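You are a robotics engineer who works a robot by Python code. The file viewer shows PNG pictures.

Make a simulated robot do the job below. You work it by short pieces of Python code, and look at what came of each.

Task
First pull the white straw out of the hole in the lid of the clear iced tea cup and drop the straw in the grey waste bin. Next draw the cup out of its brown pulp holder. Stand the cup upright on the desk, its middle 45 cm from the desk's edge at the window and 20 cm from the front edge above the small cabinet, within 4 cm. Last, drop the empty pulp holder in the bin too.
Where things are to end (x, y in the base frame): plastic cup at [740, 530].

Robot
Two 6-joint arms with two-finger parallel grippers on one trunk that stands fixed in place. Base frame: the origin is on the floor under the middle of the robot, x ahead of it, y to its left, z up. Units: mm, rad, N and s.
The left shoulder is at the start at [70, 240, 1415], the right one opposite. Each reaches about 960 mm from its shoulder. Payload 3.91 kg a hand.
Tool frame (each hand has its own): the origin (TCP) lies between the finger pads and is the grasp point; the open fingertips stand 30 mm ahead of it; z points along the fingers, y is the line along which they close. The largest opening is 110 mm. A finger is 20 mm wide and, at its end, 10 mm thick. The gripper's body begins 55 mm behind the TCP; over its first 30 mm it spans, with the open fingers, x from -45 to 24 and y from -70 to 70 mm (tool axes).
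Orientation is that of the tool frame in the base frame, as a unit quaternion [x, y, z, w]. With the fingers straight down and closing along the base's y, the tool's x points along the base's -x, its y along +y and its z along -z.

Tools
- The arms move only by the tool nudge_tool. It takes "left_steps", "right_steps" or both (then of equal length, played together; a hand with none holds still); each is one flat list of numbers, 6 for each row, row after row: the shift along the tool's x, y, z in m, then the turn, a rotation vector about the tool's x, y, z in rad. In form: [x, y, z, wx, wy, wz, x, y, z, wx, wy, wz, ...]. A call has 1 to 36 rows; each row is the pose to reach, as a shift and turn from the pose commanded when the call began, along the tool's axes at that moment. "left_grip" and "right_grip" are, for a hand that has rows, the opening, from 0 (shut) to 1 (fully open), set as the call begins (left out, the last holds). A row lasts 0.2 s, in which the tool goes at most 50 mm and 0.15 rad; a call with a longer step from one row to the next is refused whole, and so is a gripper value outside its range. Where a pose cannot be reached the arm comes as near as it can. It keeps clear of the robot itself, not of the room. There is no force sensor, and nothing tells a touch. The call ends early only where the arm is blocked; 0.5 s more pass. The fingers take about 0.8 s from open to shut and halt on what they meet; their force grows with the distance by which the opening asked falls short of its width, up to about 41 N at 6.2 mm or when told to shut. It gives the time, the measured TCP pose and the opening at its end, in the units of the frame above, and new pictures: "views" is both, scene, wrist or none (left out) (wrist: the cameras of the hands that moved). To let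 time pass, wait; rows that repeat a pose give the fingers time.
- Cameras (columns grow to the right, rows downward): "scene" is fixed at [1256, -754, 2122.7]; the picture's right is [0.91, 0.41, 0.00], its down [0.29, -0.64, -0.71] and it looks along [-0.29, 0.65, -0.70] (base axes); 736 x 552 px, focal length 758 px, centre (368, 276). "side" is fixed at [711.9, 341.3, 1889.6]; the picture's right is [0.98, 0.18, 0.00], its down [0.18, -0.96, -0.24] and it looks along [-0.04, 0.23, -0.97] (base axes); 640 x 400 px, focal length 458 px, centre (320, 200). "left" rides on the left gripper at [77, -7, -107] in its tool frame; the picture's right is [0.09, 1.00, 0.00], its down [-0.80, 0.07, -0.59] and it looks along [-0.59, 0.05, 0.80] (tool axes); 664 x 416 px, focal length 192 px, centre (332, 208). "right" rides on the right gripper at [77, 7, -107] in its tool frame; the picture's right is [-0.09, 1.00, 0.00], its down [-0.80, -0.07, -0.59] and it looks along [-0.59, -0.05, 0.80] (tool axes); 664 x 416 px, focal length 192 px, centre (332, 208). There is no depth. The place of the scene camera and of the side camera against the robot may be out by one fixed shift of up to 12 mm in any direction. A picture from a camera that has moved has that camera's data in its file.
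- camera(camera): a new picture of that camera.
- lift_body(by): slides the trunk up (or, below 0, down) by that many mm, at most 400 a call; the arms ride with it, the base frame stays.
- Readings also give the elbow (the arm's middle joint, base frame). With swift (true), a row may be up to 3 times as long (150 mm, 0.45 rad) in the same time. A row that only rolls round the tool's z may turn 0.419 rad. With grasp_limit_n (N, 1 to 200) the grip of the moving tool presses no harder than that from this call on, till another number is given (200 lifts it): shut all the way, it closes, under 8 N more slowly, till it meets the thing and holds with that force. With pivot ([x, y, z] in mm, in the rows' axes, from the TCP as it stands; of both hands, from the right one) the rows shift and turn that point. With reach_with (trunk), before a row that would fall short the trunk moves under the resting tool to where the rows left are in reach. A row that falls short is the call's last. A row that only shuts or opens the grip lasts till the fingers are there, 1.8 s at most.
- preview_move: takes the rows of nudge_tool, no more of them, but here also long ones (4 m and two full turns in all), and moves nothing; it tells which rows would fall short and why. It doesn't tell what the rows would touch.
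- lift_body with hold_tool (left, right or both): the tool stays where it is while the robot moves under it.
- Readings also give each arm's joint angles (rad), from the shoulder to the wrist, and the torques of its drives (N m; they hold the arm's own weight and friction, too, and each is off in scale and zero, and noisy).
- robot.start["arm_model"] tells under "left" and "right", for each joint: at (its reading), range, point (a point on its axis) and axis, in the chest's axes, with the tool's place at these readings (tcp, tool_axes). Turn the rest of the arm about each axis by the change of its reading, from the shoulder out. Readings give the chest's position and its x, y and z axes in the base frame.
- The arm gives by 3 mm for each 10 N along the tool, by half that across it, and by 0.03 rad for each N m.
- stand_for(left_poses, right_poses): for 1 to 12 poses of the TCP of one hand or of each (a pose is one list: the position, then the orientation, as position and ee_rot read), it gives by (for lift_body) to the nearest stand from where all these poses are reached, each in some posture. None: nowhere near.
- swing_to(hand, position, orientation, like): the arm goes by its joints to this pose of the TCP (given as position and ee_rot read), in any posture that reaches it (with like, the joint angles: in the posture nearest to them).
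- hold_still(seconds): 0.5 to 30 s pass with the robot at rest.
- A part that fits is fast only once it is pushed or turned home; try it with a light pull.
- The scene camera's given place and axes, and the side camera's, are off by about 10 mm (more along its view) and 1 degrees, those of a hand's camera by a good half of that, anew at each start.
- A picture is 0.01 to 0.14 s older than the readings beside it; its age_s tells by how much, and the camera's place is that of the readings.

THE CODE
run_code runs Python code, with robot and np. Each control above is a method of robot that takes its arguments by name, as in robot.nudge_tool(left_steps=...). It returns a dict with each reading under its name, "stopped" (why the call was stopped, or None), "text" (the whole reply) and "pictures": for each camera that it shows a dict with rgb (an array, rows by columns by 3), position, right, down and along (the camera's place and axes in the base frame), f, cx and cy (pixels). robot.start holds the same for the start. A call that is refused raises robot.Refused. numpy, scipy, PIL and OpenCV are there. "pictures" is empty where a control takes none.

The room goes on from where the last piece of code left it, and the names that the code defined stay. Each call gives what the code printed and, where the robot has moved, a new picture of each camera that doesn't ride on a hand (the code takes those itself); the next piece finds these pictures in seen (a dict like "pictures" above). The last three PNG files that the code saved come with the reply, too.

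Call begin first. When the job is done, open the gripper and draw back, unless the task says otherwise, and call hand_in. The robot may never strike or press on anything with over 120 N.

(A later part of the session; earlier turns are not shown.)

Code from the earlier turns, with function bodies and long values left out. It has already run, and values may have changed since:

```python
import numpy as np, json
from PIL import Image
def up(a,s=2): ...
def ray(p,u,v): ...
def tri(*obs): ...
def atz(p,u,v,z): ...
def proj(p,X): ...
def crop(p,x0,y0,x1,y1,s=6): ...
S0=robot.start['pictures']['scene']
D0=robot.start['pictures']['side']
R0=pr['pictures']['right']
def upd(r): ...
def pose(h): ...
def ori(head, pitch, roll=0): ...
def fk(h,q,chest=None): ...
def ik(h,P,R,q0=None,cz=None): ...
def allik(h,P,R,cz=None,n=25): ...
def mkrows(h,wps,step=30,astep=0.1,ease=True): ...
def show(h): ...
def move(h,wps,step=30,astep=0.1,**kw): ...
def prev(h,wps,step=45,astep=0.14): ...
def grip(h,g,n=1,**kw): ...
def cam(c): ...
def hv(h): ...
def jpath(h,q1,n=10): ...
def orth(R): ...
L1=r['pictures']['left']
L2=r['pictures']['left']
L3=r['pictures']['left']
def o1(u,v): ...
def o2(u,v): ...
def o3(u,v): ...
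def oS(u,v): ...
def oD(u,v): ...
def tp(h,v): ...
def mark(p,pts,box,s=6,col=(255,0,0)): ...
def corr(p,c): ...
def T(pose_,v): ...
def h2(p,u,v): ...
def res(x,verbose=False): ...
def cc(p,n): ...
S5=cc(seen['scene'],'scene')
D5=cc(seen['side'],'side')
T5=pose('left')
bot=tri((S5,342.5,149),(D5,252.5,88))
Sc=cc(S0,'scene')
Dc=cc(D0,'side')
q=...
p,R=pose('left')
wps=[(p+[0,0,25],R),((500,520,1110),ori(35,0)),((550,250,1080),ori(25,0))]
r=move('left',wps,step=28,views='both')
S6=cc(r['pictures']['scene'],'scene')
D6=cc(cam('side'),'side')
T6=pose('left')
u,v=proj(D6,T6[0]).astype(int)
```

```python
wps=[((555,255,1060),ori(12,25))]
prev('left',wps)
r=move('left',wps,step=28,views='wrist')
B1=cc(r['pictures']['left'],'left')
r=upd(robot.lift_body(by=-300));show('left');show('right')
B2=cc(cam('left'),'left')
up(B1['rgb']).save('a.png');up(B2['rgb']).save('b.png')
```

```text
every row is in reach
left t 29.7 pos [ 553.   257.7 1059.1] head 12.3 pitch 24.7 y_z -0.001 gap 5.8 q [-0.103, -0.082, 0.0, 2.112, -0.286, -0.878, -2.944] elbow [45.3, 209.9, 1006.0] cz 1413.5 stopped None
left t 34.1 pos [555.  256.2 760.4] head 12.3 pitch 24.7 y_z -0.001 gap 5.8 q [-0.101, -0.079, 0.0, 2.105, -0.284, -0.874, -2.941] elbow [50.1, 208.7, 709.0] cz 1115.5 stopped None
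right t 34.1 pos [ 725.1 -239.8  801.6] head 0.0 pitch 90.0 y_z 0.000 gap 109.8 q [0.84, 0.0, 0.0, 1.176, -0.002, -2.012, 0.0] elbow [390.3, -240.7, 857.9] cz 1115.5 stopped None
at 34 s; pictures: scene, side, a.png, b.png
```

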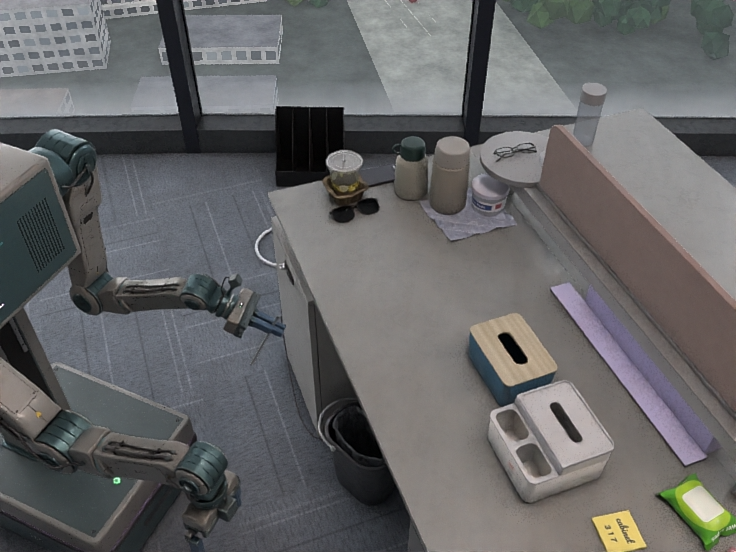

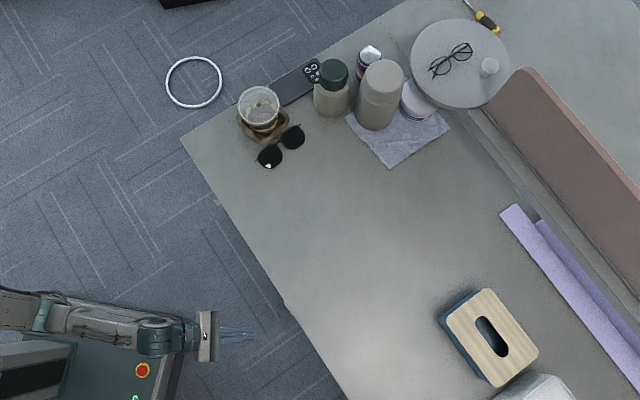

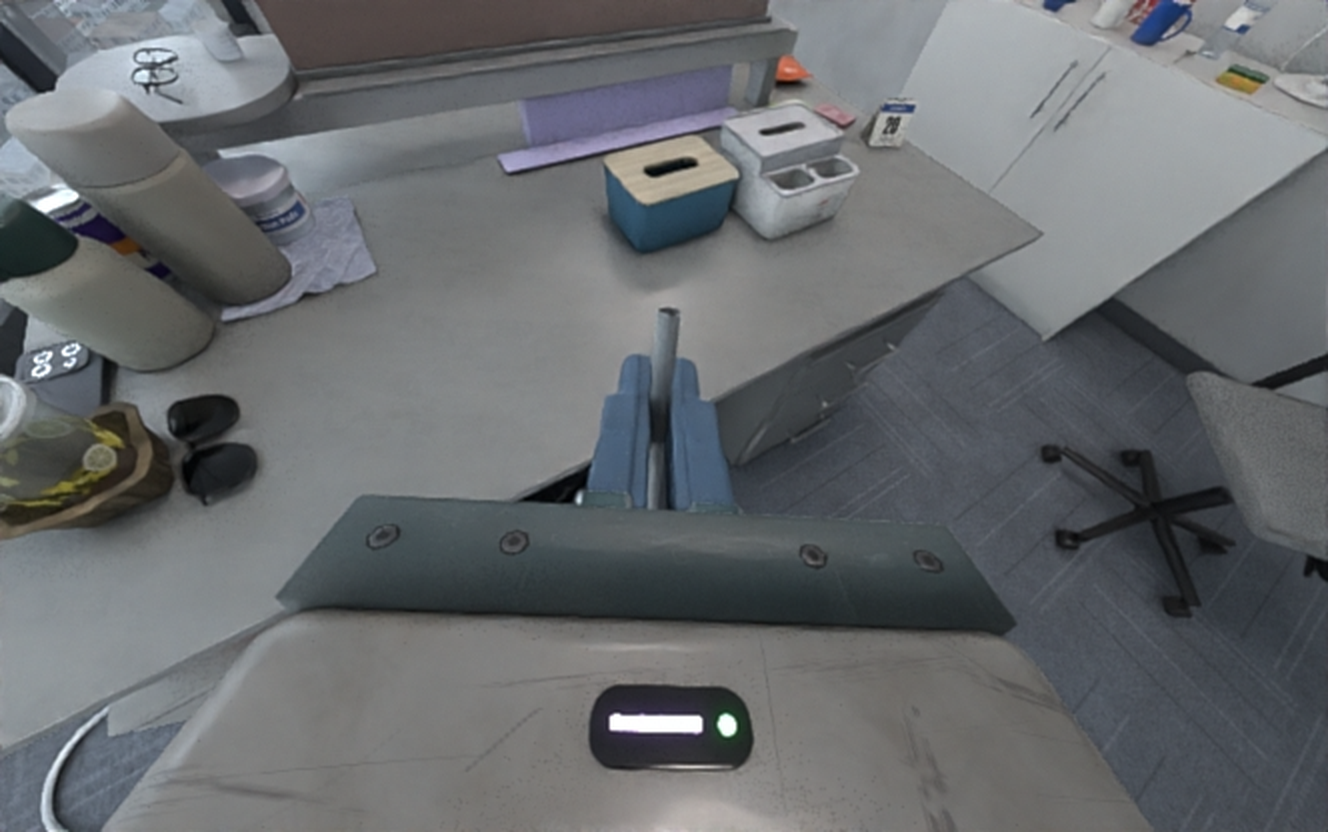

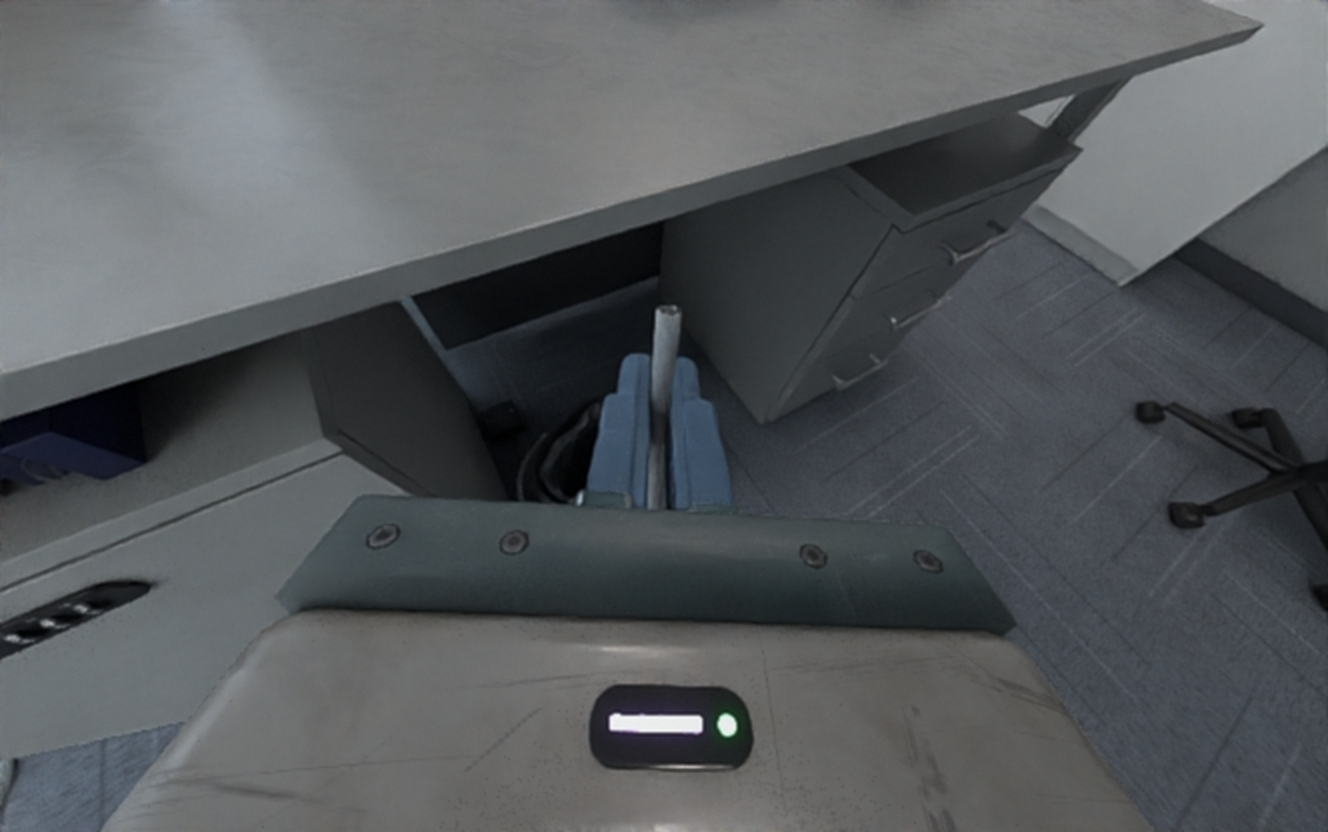

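```python
r=upd(robot.lift_body(by=-230));show('left');show('right')
B3=cc(cam('left'),'left');RB=cam('right')
def gam(a,g=0.55): return (255*(np.asarray(a)/255.)**g).astype(np.uint8)
up(gam(B3['rgb'])).save('a.png');up(gam(RB['rgb'])).save('b.png')
```

```text
left t 37.6 pos [553.7 257.4 529.4] head 12.1 pitch 24.6 y_z 0.000 gap 5.8 q [-0.101, -0.077, 0.0, 2.107, -0.284, -0.878, -2.943] elbow [50.2, 208.5, 475.5] cz 884.5 stopped None
right t 37.6 pos [ 724.7 -239.1  571.9] head 0.0 pitch 90.0 y_z 0.000 gap 109.8 q [0.841, -0.002, 0.0, 1.173, -0.002, -2.012, 0.0] elbow [388.8, -240.6, 627.9] cz 884.5 stopped None
at 38 s; pictures: scene, side, a.png, b.png
```

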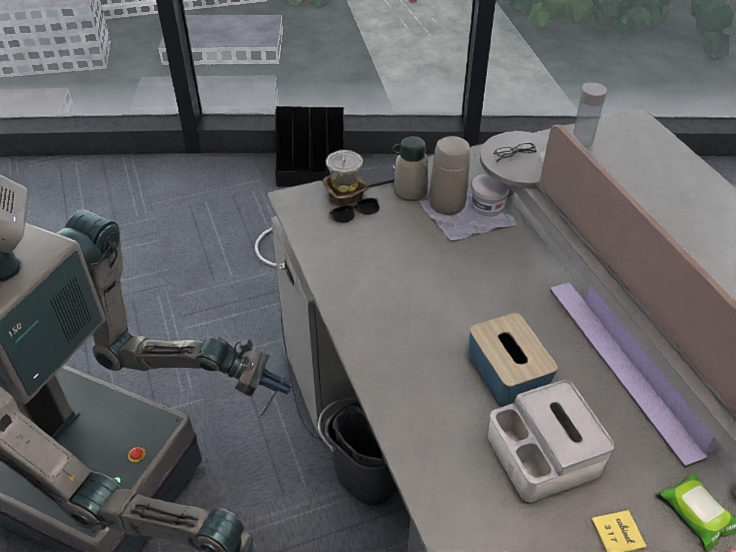

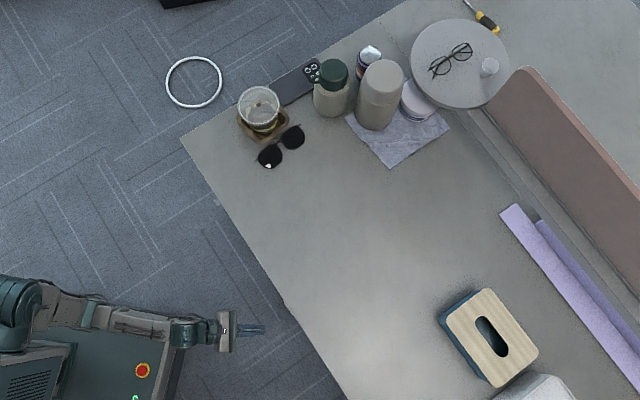

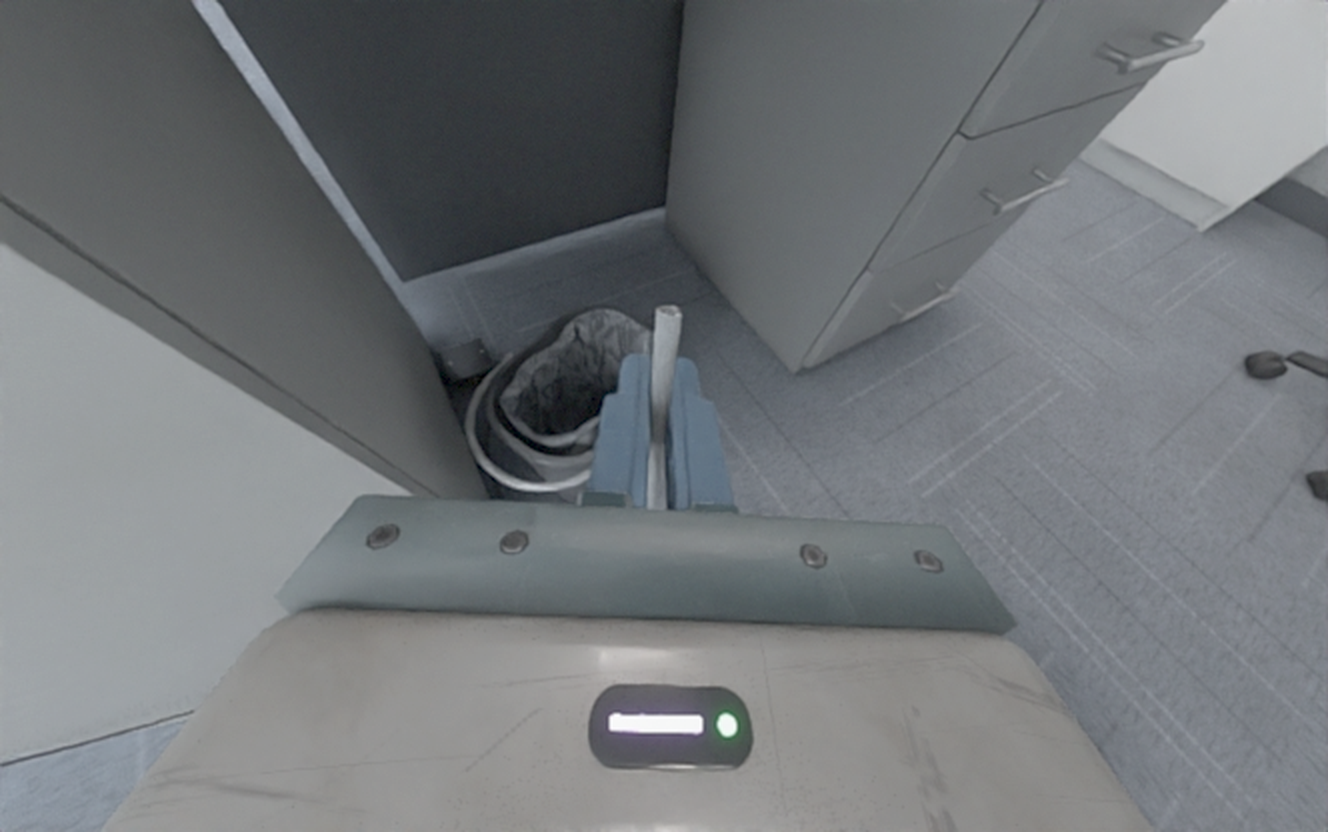

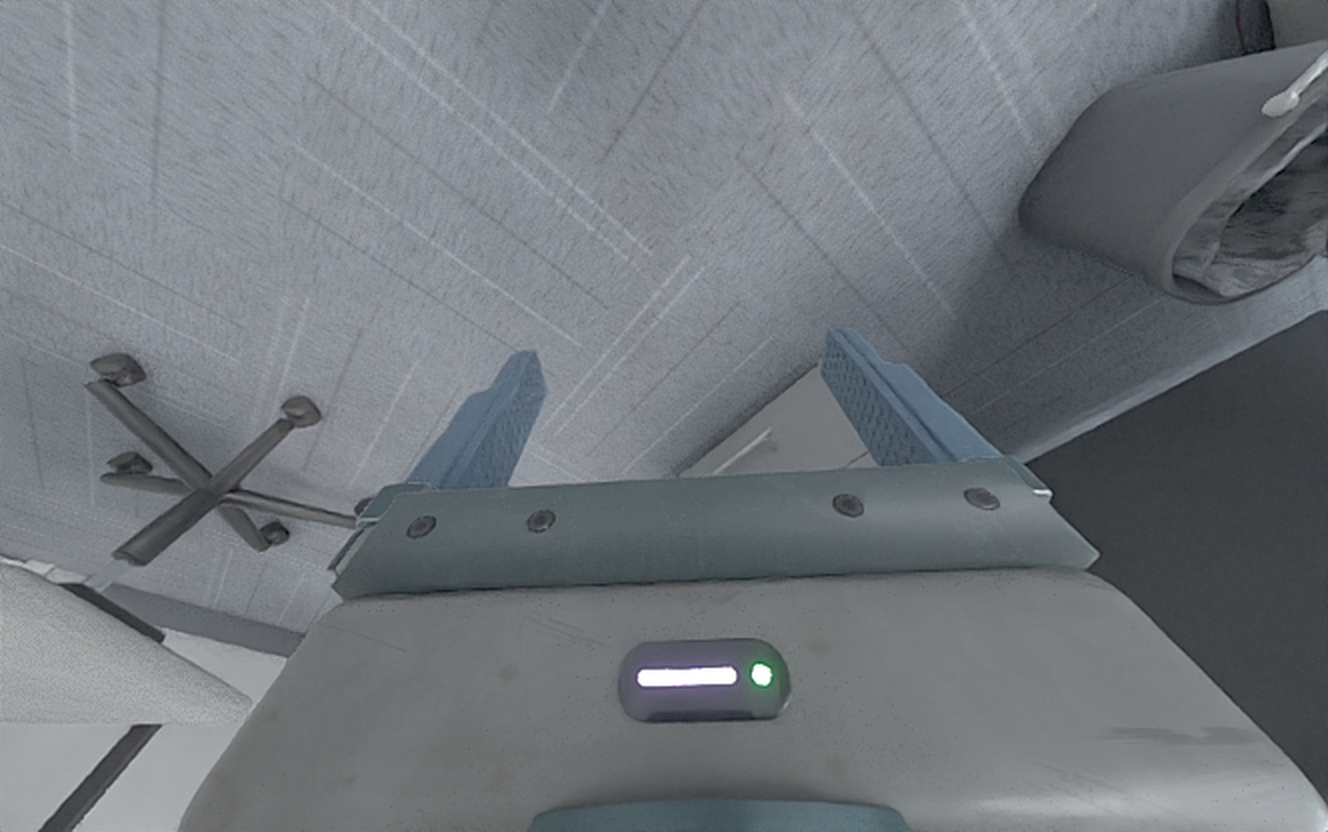

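```python
wps=[((630,225,520),ori(0,22))]
prev('left',wps)
r=move('left',wps,step=25,views='wrist')
B4=cc(r['pictures']['left'],'left')
def gcrop(p,*a,**k): return Image.fromarray(gam(crop(p,*a,**k)))
gcrop(B3,210,130,350,270,6).save('a.png');gcrop(B4,140,120,330,290,5).save('b.png');gcrop(RB,500,0,664,170,5).save('c.png')
```

```text
left hand would fall short: row 1, 2 (row 1: joint 6 at its end (1 is at the shoulder); short by 11.0 mm and 0.035 rad; the last pose is in reach with the trunk moved by 250.0 mm; with reach_with the robot looks for a place from which the rows are in reach)
left t 38.7 pos [580.6 245.  524.9] head 7.7 pitch 23.7 y_z 0.009 gap 5.8 q [-0.051, -0.065, 0.0, 2.037, -0.194, -0.829, -3.005] elbow [69.7, 213.8, 475.6] cz 884.5 stopped None
at 39 s; pictures: scene, side, a.png, b.png, c.png
```

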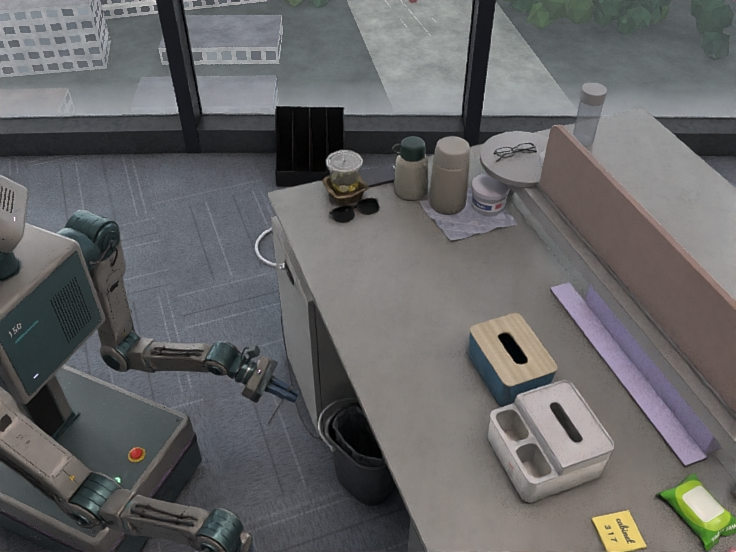

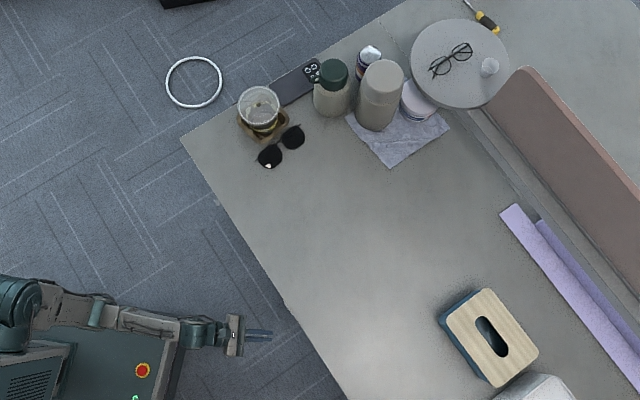

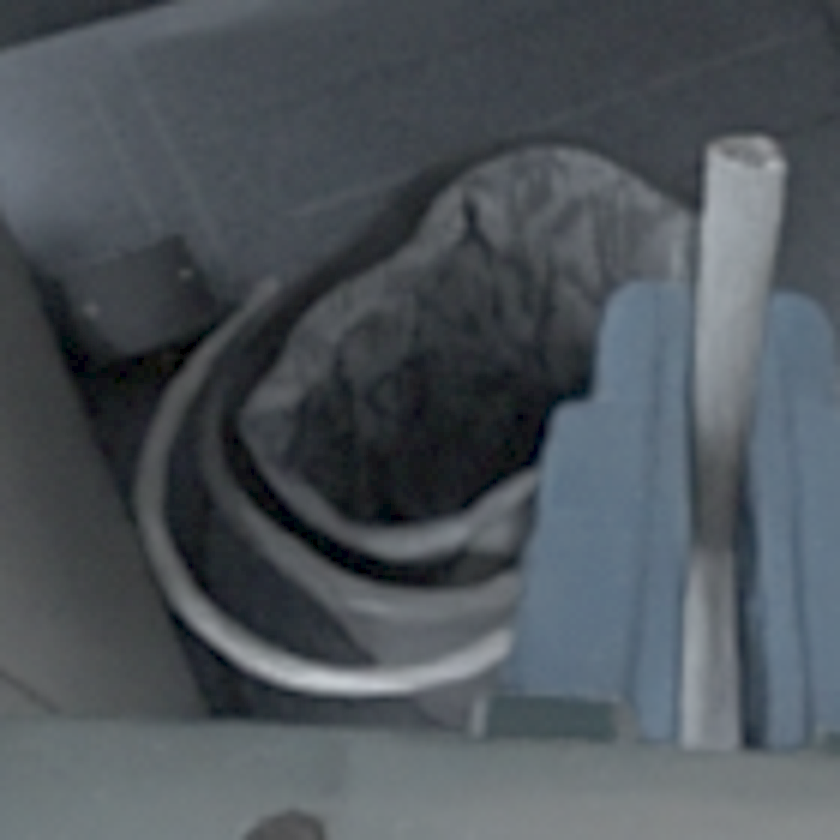

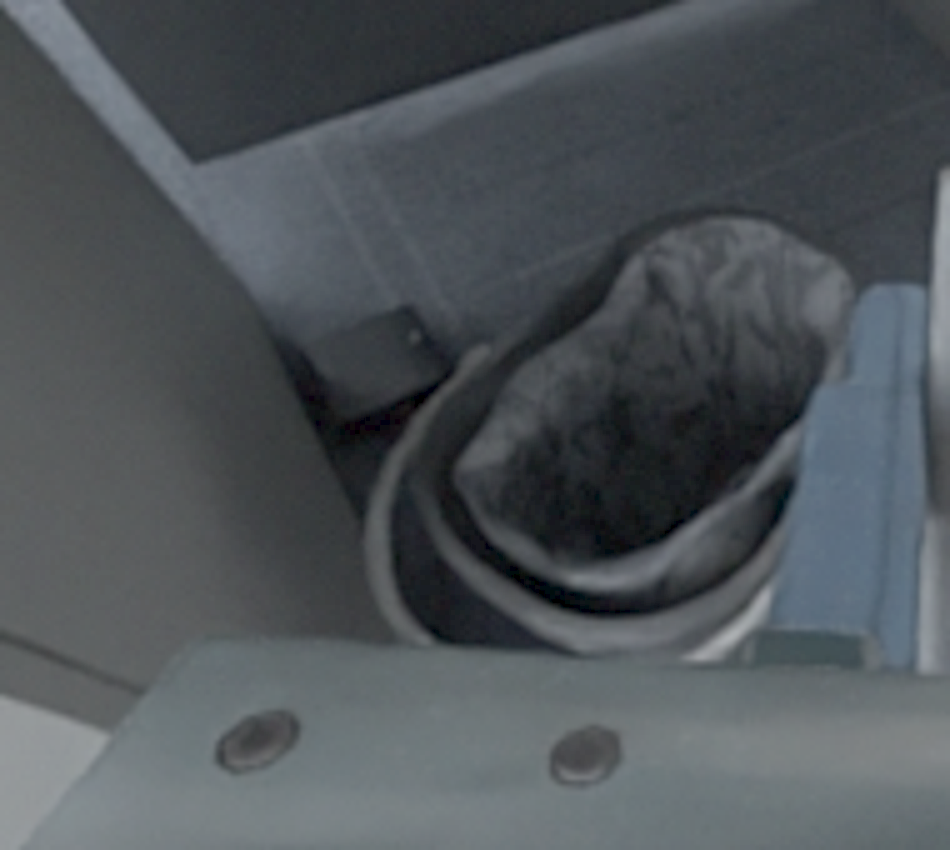

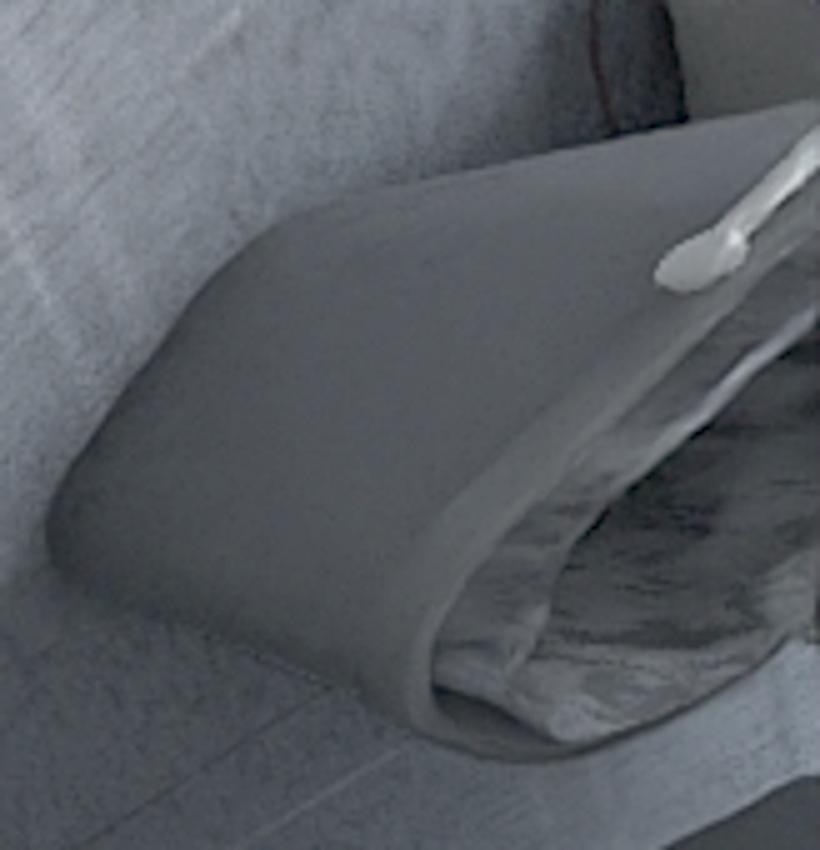

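```python
def go(h,wps,step=30,astep=0.1,**kw):
    rows=mkrows(h,wps,step,astep)
    t=robot.preview_move(**{h+'_steps':[float(x) for x in rows.ravel()]})['text']
    if 'every row is in reach' not in t: raise Exception(t)
    return move(h,wps,step,astep,**kw)
print('near hinge',tri((Sc,290+260/6-.5,380+412/6-.5),(R0,420+337/7-.5,422/7-.5),(RB,500+690/5-.5,265/5-.5)))
print('far hinge',tri((B3,210+270/6-.5,130+282/6-.5),(B4,140+482/5-.5,120+350/5-.5),(R0,420+600/7-.5,540/7-.5)))
print('liner corner',tri((B3,210+242/6-.5,130+415/6-.5),(B4,140+457/5-.5,120+468/5-.5),(R0,420+612/7-.5,340/7-.5),(Sc,290+385/6-.5,380+150/6-.5)))
for z in (260,280):
  print(z,[tuple(atz(B4,140+u/5-.5,120+v/5-.5,z)[:2].round()) for u,v in [(457,468),(520,370),(600,305),(650,245),(730,215),(845,275),(830,370),(780,460),(680,545),(590,580),(510,550)]])
print('cab corner',tri((B2,325/2,437/2),(Sc,311,304)),tri((B2,340/2,452/2),(B3,0,196/2)))
print('desk under',tri((B2,0,417/2),(B2,0,417/2+1)) if 0 else '')
```

```text
near hinge (array([676.9, 307.7, 239.1]), [2.9, 1.2, 1.8])
far hinge (array([747. , 477.6, 243.9]), [1.2, 3.0, 2.2])
liner corner (array([669.2, 444.8, 265.6]), [5.7, 6.3, 20.1, 9.3])
260 [(np.float64(678.0), np.float64(451.0)), (np.float64(731.0), np.float64(444.0)), (np.float64(773.0), np.float64(423.0)), (np.float64(814.0), np.float64(412.0)), (np.float64(842.0), np.float64(380.0)), (np.float64(818.0), np.float64(315.0)), (np.float64(762.0), np.float64(309.0)), (np.float64(710.0), np.float64(320.0)), (np.float64(663.0), np.float64(350.0)), (np.float64(641.0), np.float64(380.0)), (np.float64(647.0), np.float64(416.0))]
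280 [(np.float64(670.0), np.float64(440.0)), (np.float64(720.0), np.float64(434.0)), (np.float64(760.0), np.float64(413.0)), (np.float64(798.0), np.float64(403.0)), (np.float64(825.0), np.float64(373.0)), (np.float64(802.0), np.float64(311.0)), (np.float64(749.0), np.float64(306.0)), (np.float64(700.0), np.float64(316.0)), (np.float64(655.0), np.float64(344.0)), (np.float64(635.0), np.float64(373.0)), (np.float64(640.0), np.float64(406.0))]
cab corner (array([550.1, 460.5, 638.3]), [1.9, 1.9]) (array([572.7, 537.6, 529.4]), [7.7, 7.7])
desk under
at 39 s; pictures: none, as the robot has not moved
```

```python
BIN=np.array([738,378.])
r=go('left',[((610,280,520),ori(22,5)),((731,375,490),ori(25,0))],step=22,views='both')
S7=cc(r['pictures']['scene'],'scene')
mark(S7,[tp('left',(-178,0,8)),np.r_[BIN,260]],(260,330,420,520),5).save('a.png')
up(gam(r['pictures']['left']['rgb'])).save('b.png')
```

```text
left t 42.6 pos [735.8 375.7 491. ] head 24.9 pitch -0.0 y_z -0.007 gap 5.8 q [0.279, 0.106, 0.0, 1.328, -1.386, -0.41, -1.667] elbow [201.5, 283.5, 498.4] cz 884.5 stopped None
at 43 s; pictures: scene, side, a.png, b.png
```

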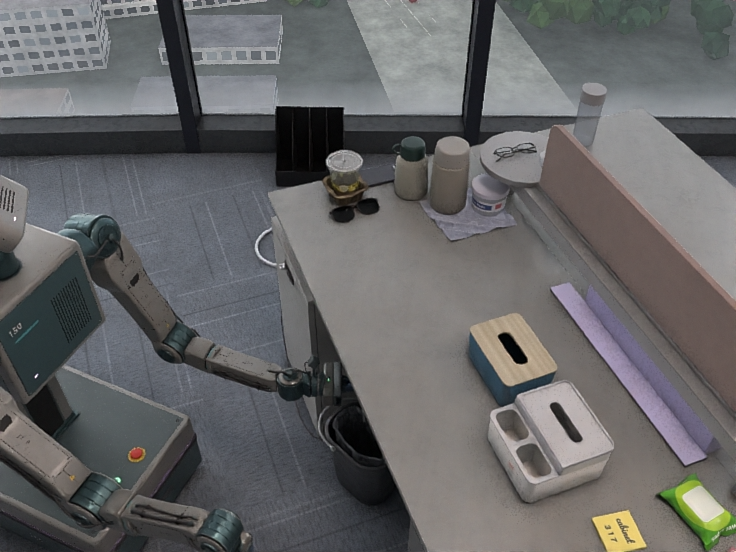

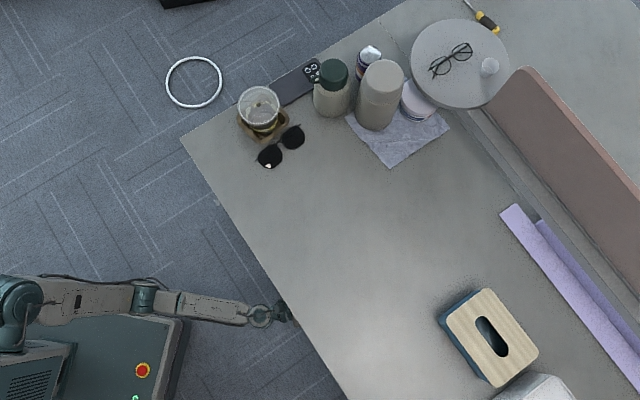

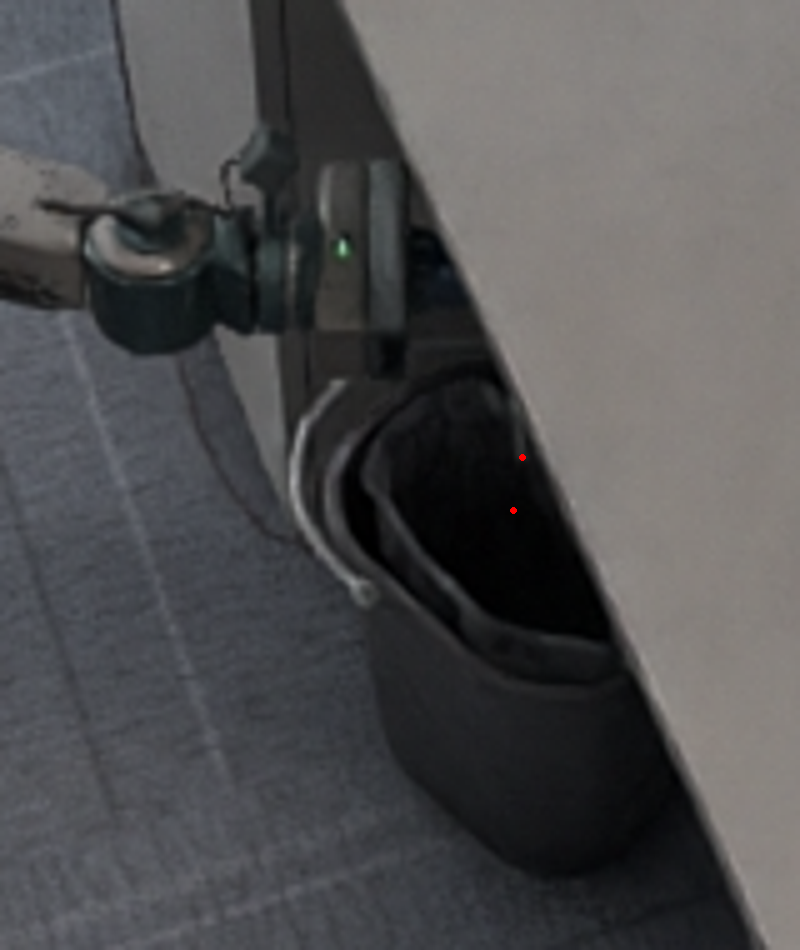

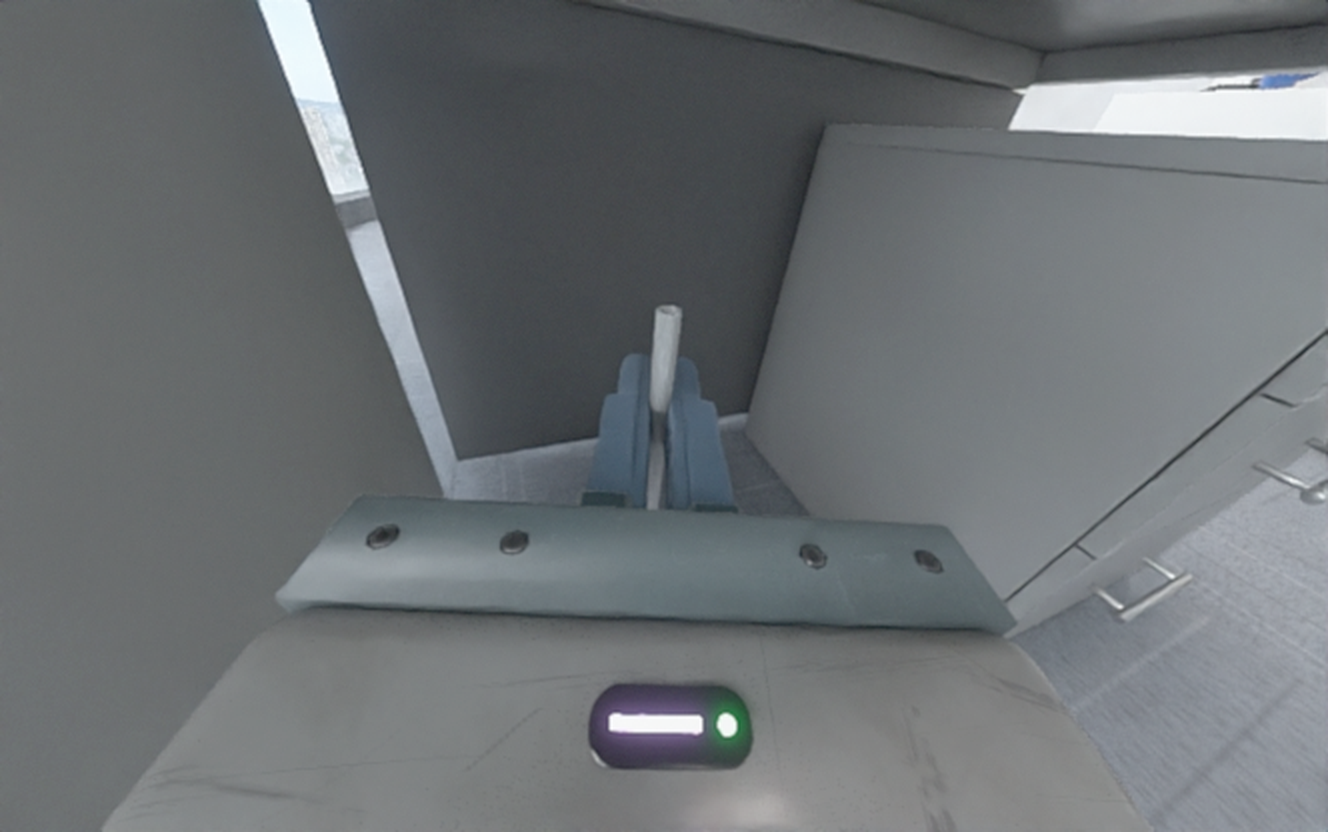

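```python
r=go('left',[((728,373,375),ori(25,0))],step=16,views='both')
S7=cc(r['pictures']['scene'],'scene')
Image.fromarray(gam(mark(S7,[tp('left',(-178,0,8)),np.r_[BIN,260]],(260,350,420,520),5))).save('a.png')
gcrop(cam('right'),464,0,664,170,5).save('b.png')
```

```text
left t 44.6 pos [728.6 372.7 377.5] head 24.9 pitch -0.1 y_z 0.002 gap 5.8 q [0.319, 0.082, 0.0, 0.948, -2.128, -0.485, -0.871] elbow [217.2, 276.5, 506.0] cz 884.5 stopped None
at 45 s; pictures: scene, side, a.png, b.png
```

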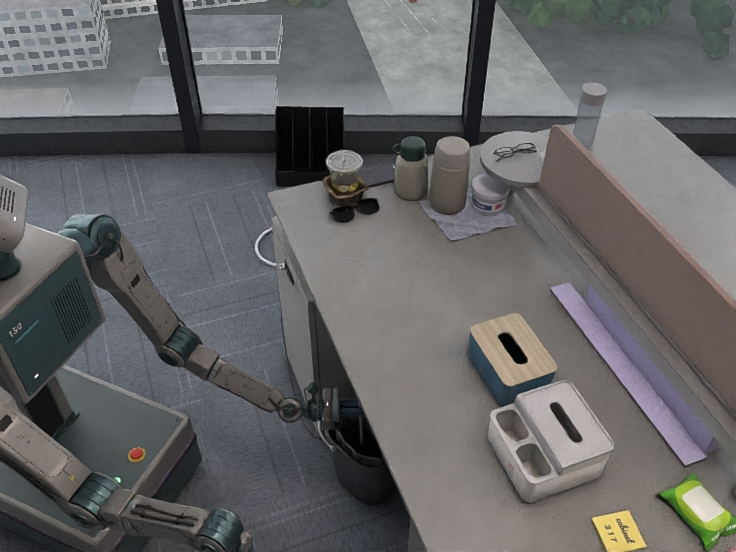

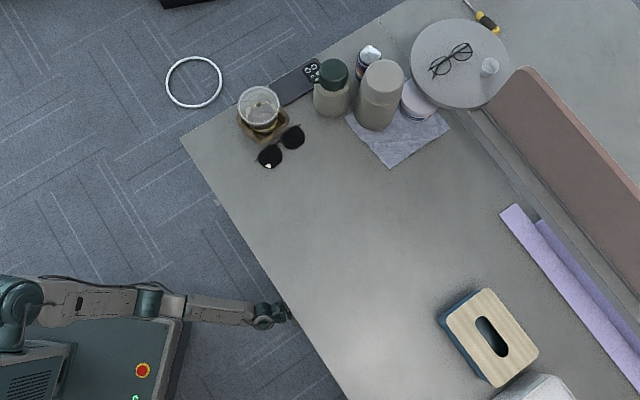

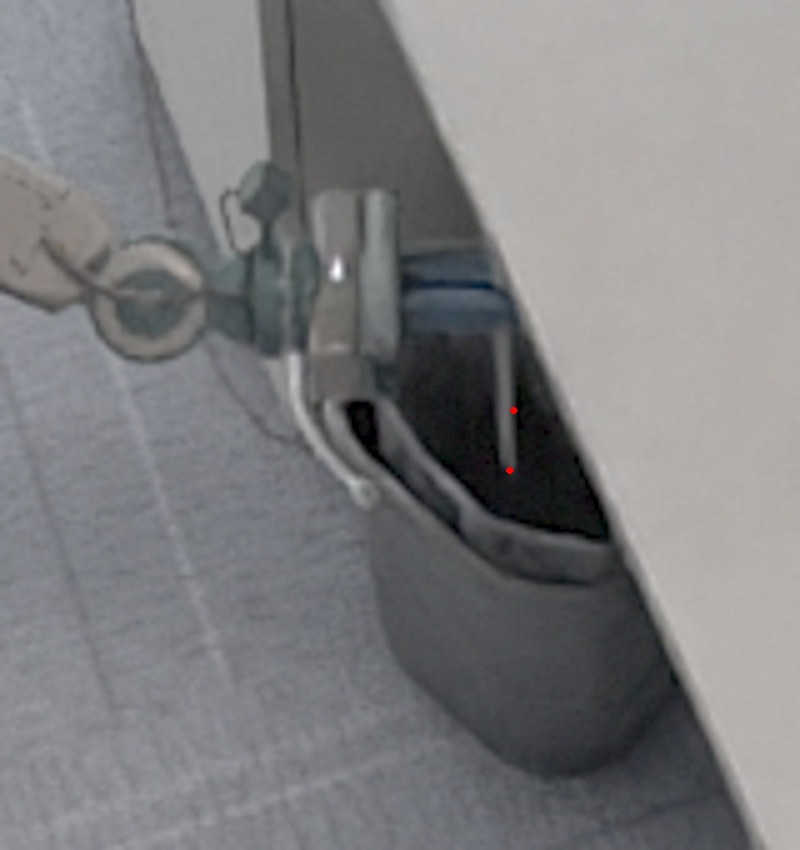

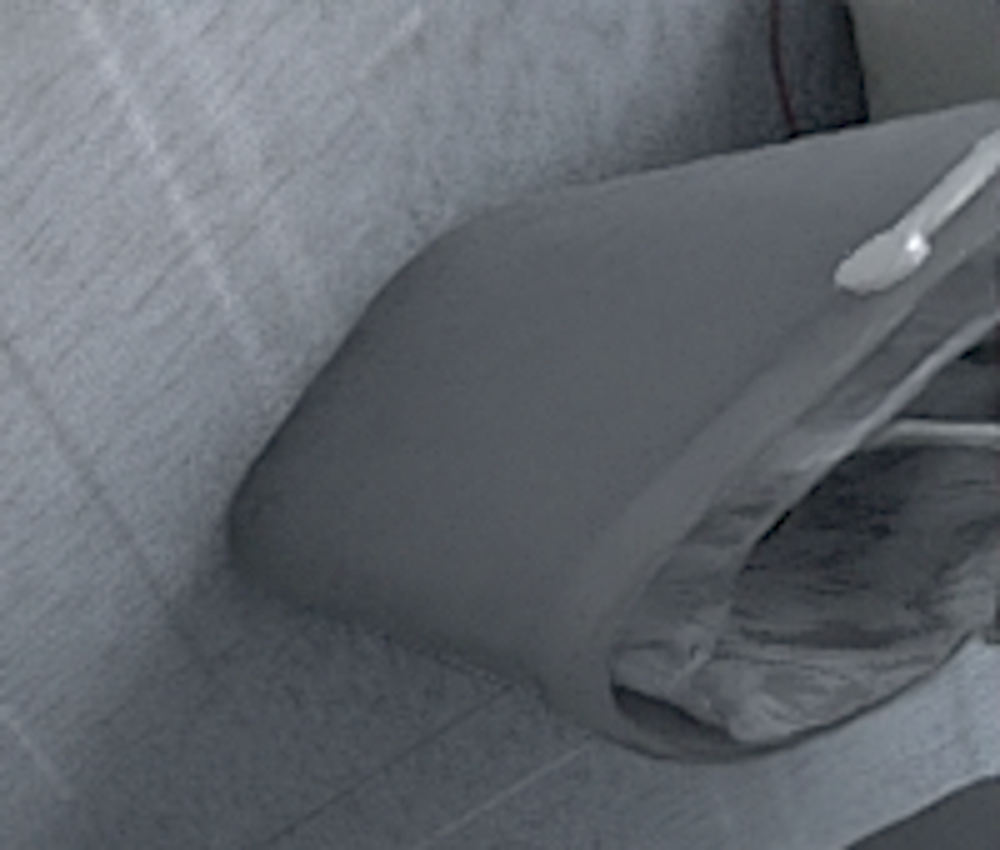

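```python
grip('left',0.6,n=5)
upd(robot.hold_still(seconds=1))
r=go('left',[((728,373,470),ori(25,0)),((670,330,480),ori(25,30))],step=25,views='both')
B5=cc(r['pictures']['left'],'left')
gcrop(B5,200,100,460,280,4).save('a.png');gcrop(r['pictures']['scene'],260,350,420,520,5).save('b.png')
```

```text
left t 46.6 pos [728.8 372.5 377.5] head 24.7 pitch 0.1 y_z 0.001 gap 66.0 q [0.319, 0.082, 0.0, 0.949, -2.119, -0.483, -0.878] elbow [217.2, 276.5, 506.0] cz 884.5 stopped None
left t 50.8 pos [668.7 331.5 475.6] head 24.8 pitch 29.6 y_z -0.001 gap 66.0 q [0.188, 0.056, 0.0, 1.677, -0.426, -0.915, -2.604] elbow [167.4, 264.8, 488.2] cz 884.5 stopped None
at 51 s; pictures: scene, side, a.png, b.png
```

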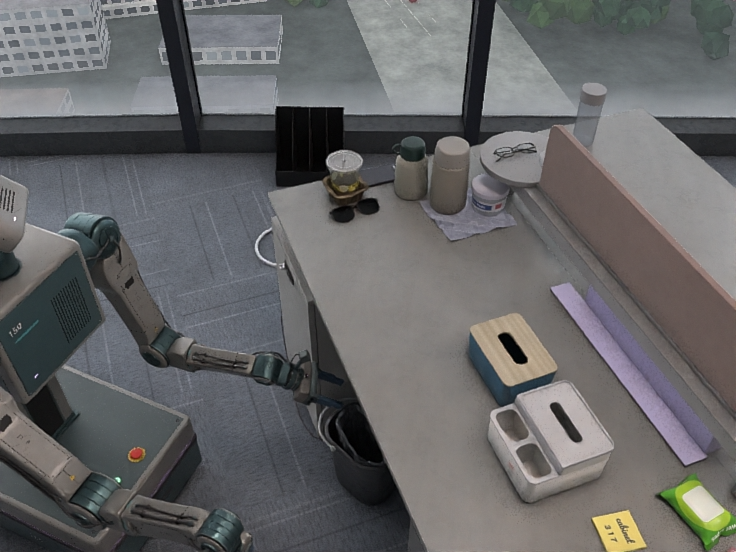

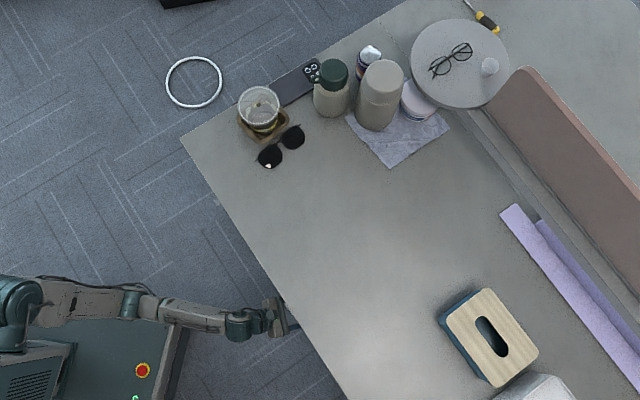

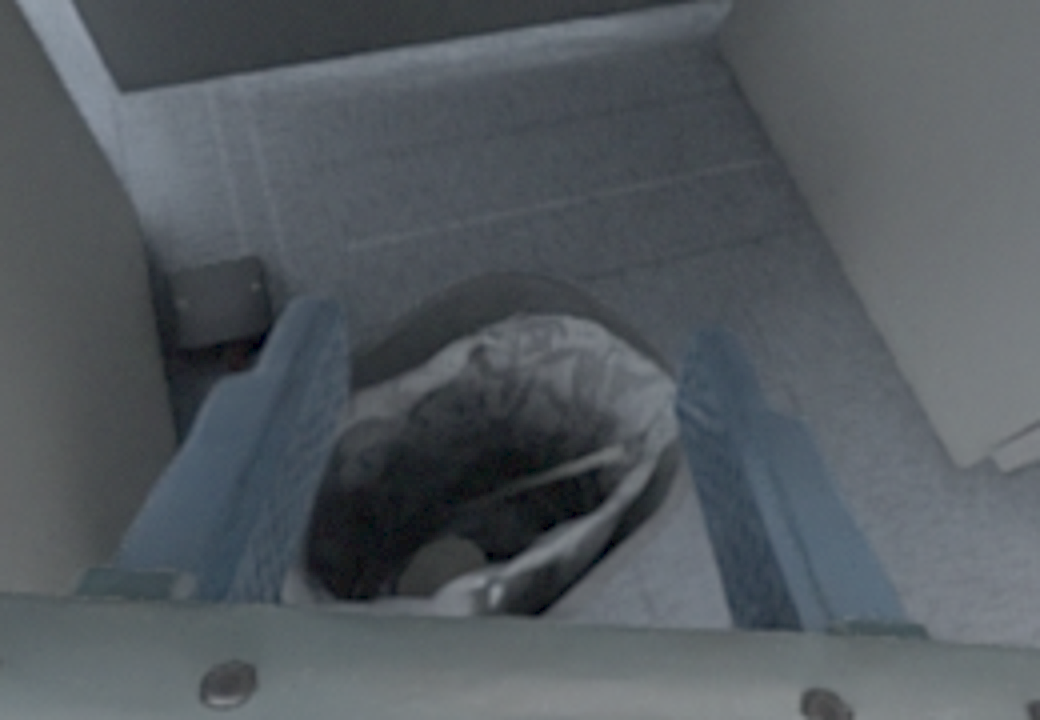

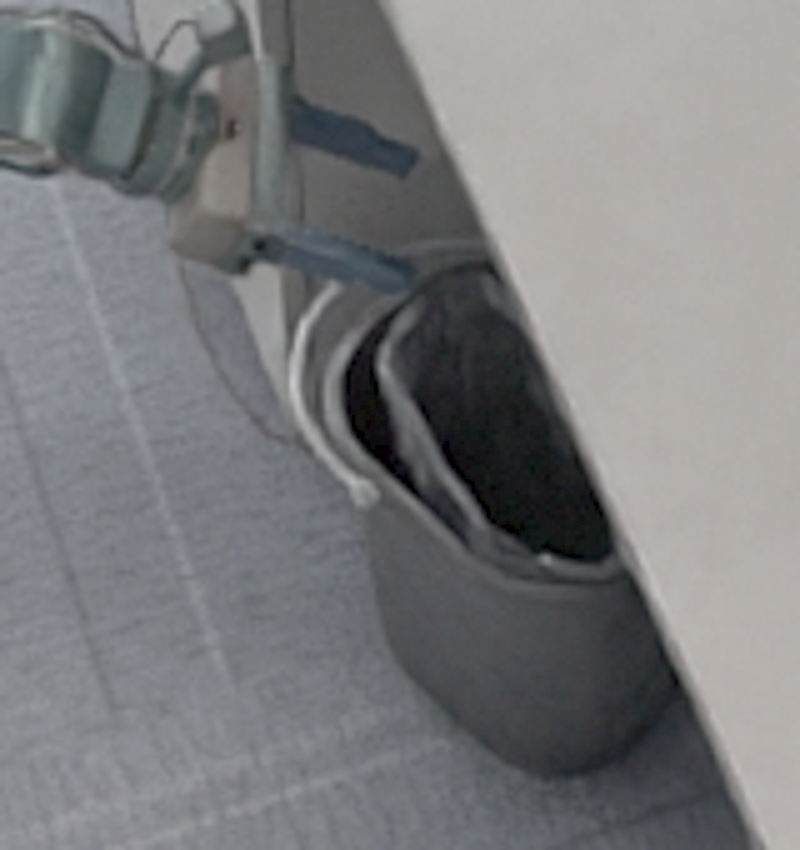

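```python
r=go('left',[((560,265,520),ori(15,10))],step=30,left_grip=1.0)
r=upd(robot.lift_body(by=400));show('left')
r=upd(robot.lift_body(by=40));show('left');show('right')
L1c,L2c,L3c=[cc(x,'left') for x in (L1,L2,L3)]
def c1(u,v): return (L1c,)+o1(u,v)[1:]
def c2(u,v): return (L2c,)+o2(u,v)[1:]
def c3(u,v): return (L3c,)+o3(u,v)[1:]
N=hv(45);Tt=np.array([N[1],-N[0],0])
def rel(p): d=np.array(p)-[495.5,785.8,0];return np.array([d@N,d@Tt,d[2]]).round(1)
print('holder near right',rel(tri(c1(515,725),c3(612,935))[0]),'near left',rel(tri(c1(190,730),c3(195,915))[0]),'far left',rel(tri(c1(185,520),c2(195,815),c3(192,752))[0]),'near mid',rel(tri(c1(340,765),c3(420,975))[0]))
def onplane(o,P,n):
    a,d=ray(*o);return a+d*((np.array(P)-a)@n)/(d@n)
for nm,uv in [('lidL',(210,520)),('lidR',(655,575)),('topL',(232,570)),('topR',(612,640)),('midL',(243,740)),('midR',(560,770)),('lowL',(248,860)),('lowR',(515,890))]:
    print(nm,rel(onplane(c3(*uv),(495.5,785.8,0),N)))
print('foot',rel(atz(*c3(290,1052),745)),rel(atz(*c3(490,1045),745)))
q=None
for P,R in [((560,265,960),ori(15,10)),((450,520,960),ori(35,0)),((403,694,900),ori(45,0)),((403,694,840),ori(45,0)),((490,780,840),ori(45,0)),((490,780,950),ori(45,0)),((740,530,840),ori(30,0))]:
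    q,e,pts=ik('left',np.array(P,float),R,q);print(P,q.round(2),round(e,1),pts[3].round(),pts[5].round())
```

```text
left t 52.3 pos [562.6 262.8 522.2] head 15.3 pitch 10.3 y_z 0.002 gap 109.4 q [-0.152, -0.096, 0.0, 1.997, -0.579, -0.501, -2.67] elbow [26.5, 200.8, 479.9] cz 884.5 stopped None
left t 57.7 pos [561.2 262.5 922.5] head 15.5 pitch 10.2 y_z 0.002 gap 109.4 q [-0.154, -0.098, 0.0, 2.005, -0.572, -0.508, -2.681] elbow [27.9, 198.3, 877.4] cz 1280.8 stopped None
left t 58.9 pos [561.6 263.3 961.1] head 15.4 pitch 10.2 y_z 0.000 gap 109.4 q [-0.154, -0.096, 0.0, 2.002, -0.576, -0.503, -2.676] elbow [26.1, 203.8, 916.9] cz 1324.0 stopped None
right t 58.9 pos [ 724.6 -241.  1010.4] head 0.0 pitch 90.0 y_z 0.000 gap 109.8 q [0.841, 0.0, 0.0, 1.178, -0.002, -2.016, 0.0] elbow [390.4, -237.4, 1065.9] cz 1324.0 stopped None
holder near right [-36.   56.1 792.7] near left [-52.  -46.3 802. ] far left [ 39.5 -55.3 797.5] near mid [-56.2   2.8 793. ]
lidL [ -0.  -49.  873.2]
lidR [ -0.   53.7 869.9]
topL [ -0.  -43.7 862.9]
topR [  0.   47.9 854.2]
midL [ -0.  -39.5 821. ]
midR [  0.   43.6 819.3]
lowL [ -0.  -36.6 785.1]
lowR [  0.   39.7 781.3]
foot [-33.7 -21.6 745. ] [-26.   35.6 745. ]
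(560, 265, 960) [-0.16 -0.07  0.    1.99 -0.57 -0.5  -2.66] 0.0 [ 27. 207. 918.] [379. 217. 993.]
(450, 520, 960) [-0.45  0.64  0.    1.97 -1.1  -0.85 -1.4 ] 0.0 [ -54.  483. 1022.] [294. 411. 960.]
(403, 694, 900) [-0.51  0.86  0.    1.59 -1.15 -0.91 -0.92] 0.0 [ -41.  548. 1084.] [269. 560. 900.]
(403, 694, 840) [-0.4   0.72  0.    1.4  -1.37 -0.81 -0.81] 0.0 [ -31.  506. 1033.] [269. 560. 840.]
(490, 780, 840) [-0.06  0.72  0.    1.   -1.6  -0.59 -0.62] 0.0 [  74.  506. 1016.] [356. 646. 840.]
(490, 780, 950) [-0.25  0.95  0.    1.36 -1.05 -0.69 -0.98] 0.0 [  32.  569. 1088.] [356. 646. 950.]
(740, 530, 840) [ 0.43  0.3   0.    0.78 -2.1  -0.45 -0.71] 0.0 [251. 356. 976.] [575. 435. 840.]
at 59 s; pictures: scene, side
```

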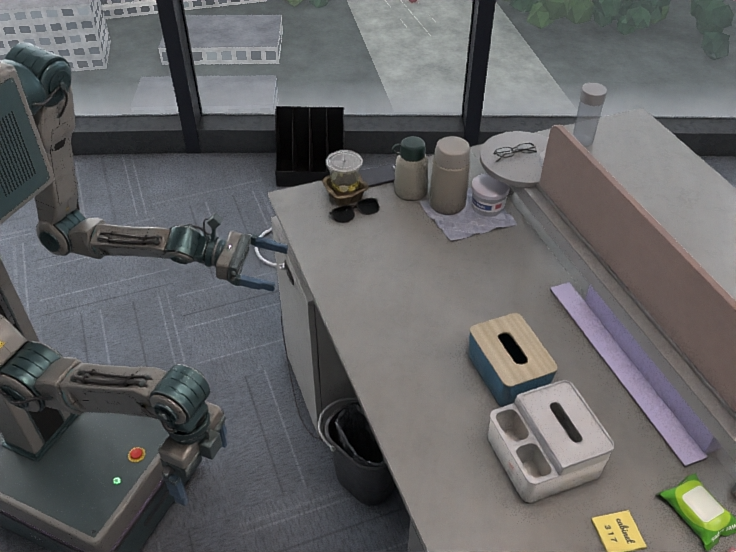

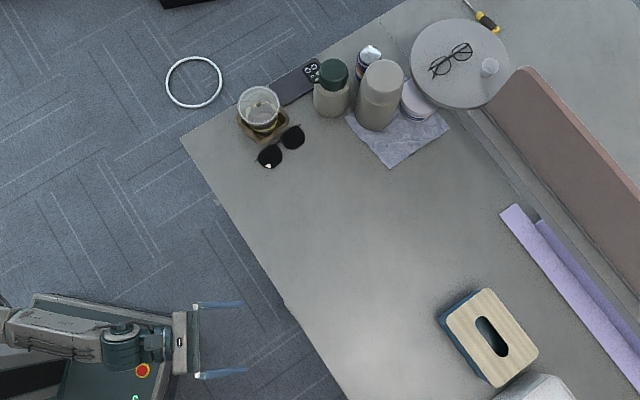

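```python
CUP=np.array([496.9,784.4])
r=go('left',[((450,520,950),ori(35,0)),(np.r_[CUP,890]-140*N,ori(45,0)),(np.r_[CUP,840]-95*N,ori(45,0))],step=30,views='wrist')
L6=cc(r['pictures']['left'],'left')
def circ(c,z,rad,n=24): return [np.array([c[0]+rad*np.cos(a),c[1]+rad*np.sin(a),z]) for a in np.linspace(0,2*np.pi,n,endpoint=False)]
mark(L6,circ(CUP,870,50)+circ(CUP,840,44,12),(220,60,450,260),5).save('a.png')
```

```text
left t 63.5 pos [430.  716.9 837.4] head 44.9 pitch 0.2 y_z 0.005 gap 109.4 q [-0.318, 0.719, 0.0, 1.316, -1.398, -0.754, -0.785] elbow [-8.7, 510.8, 1026.1] cz 1324.7 stopped None
at 64 s; pictures: scene, side, a.png
```

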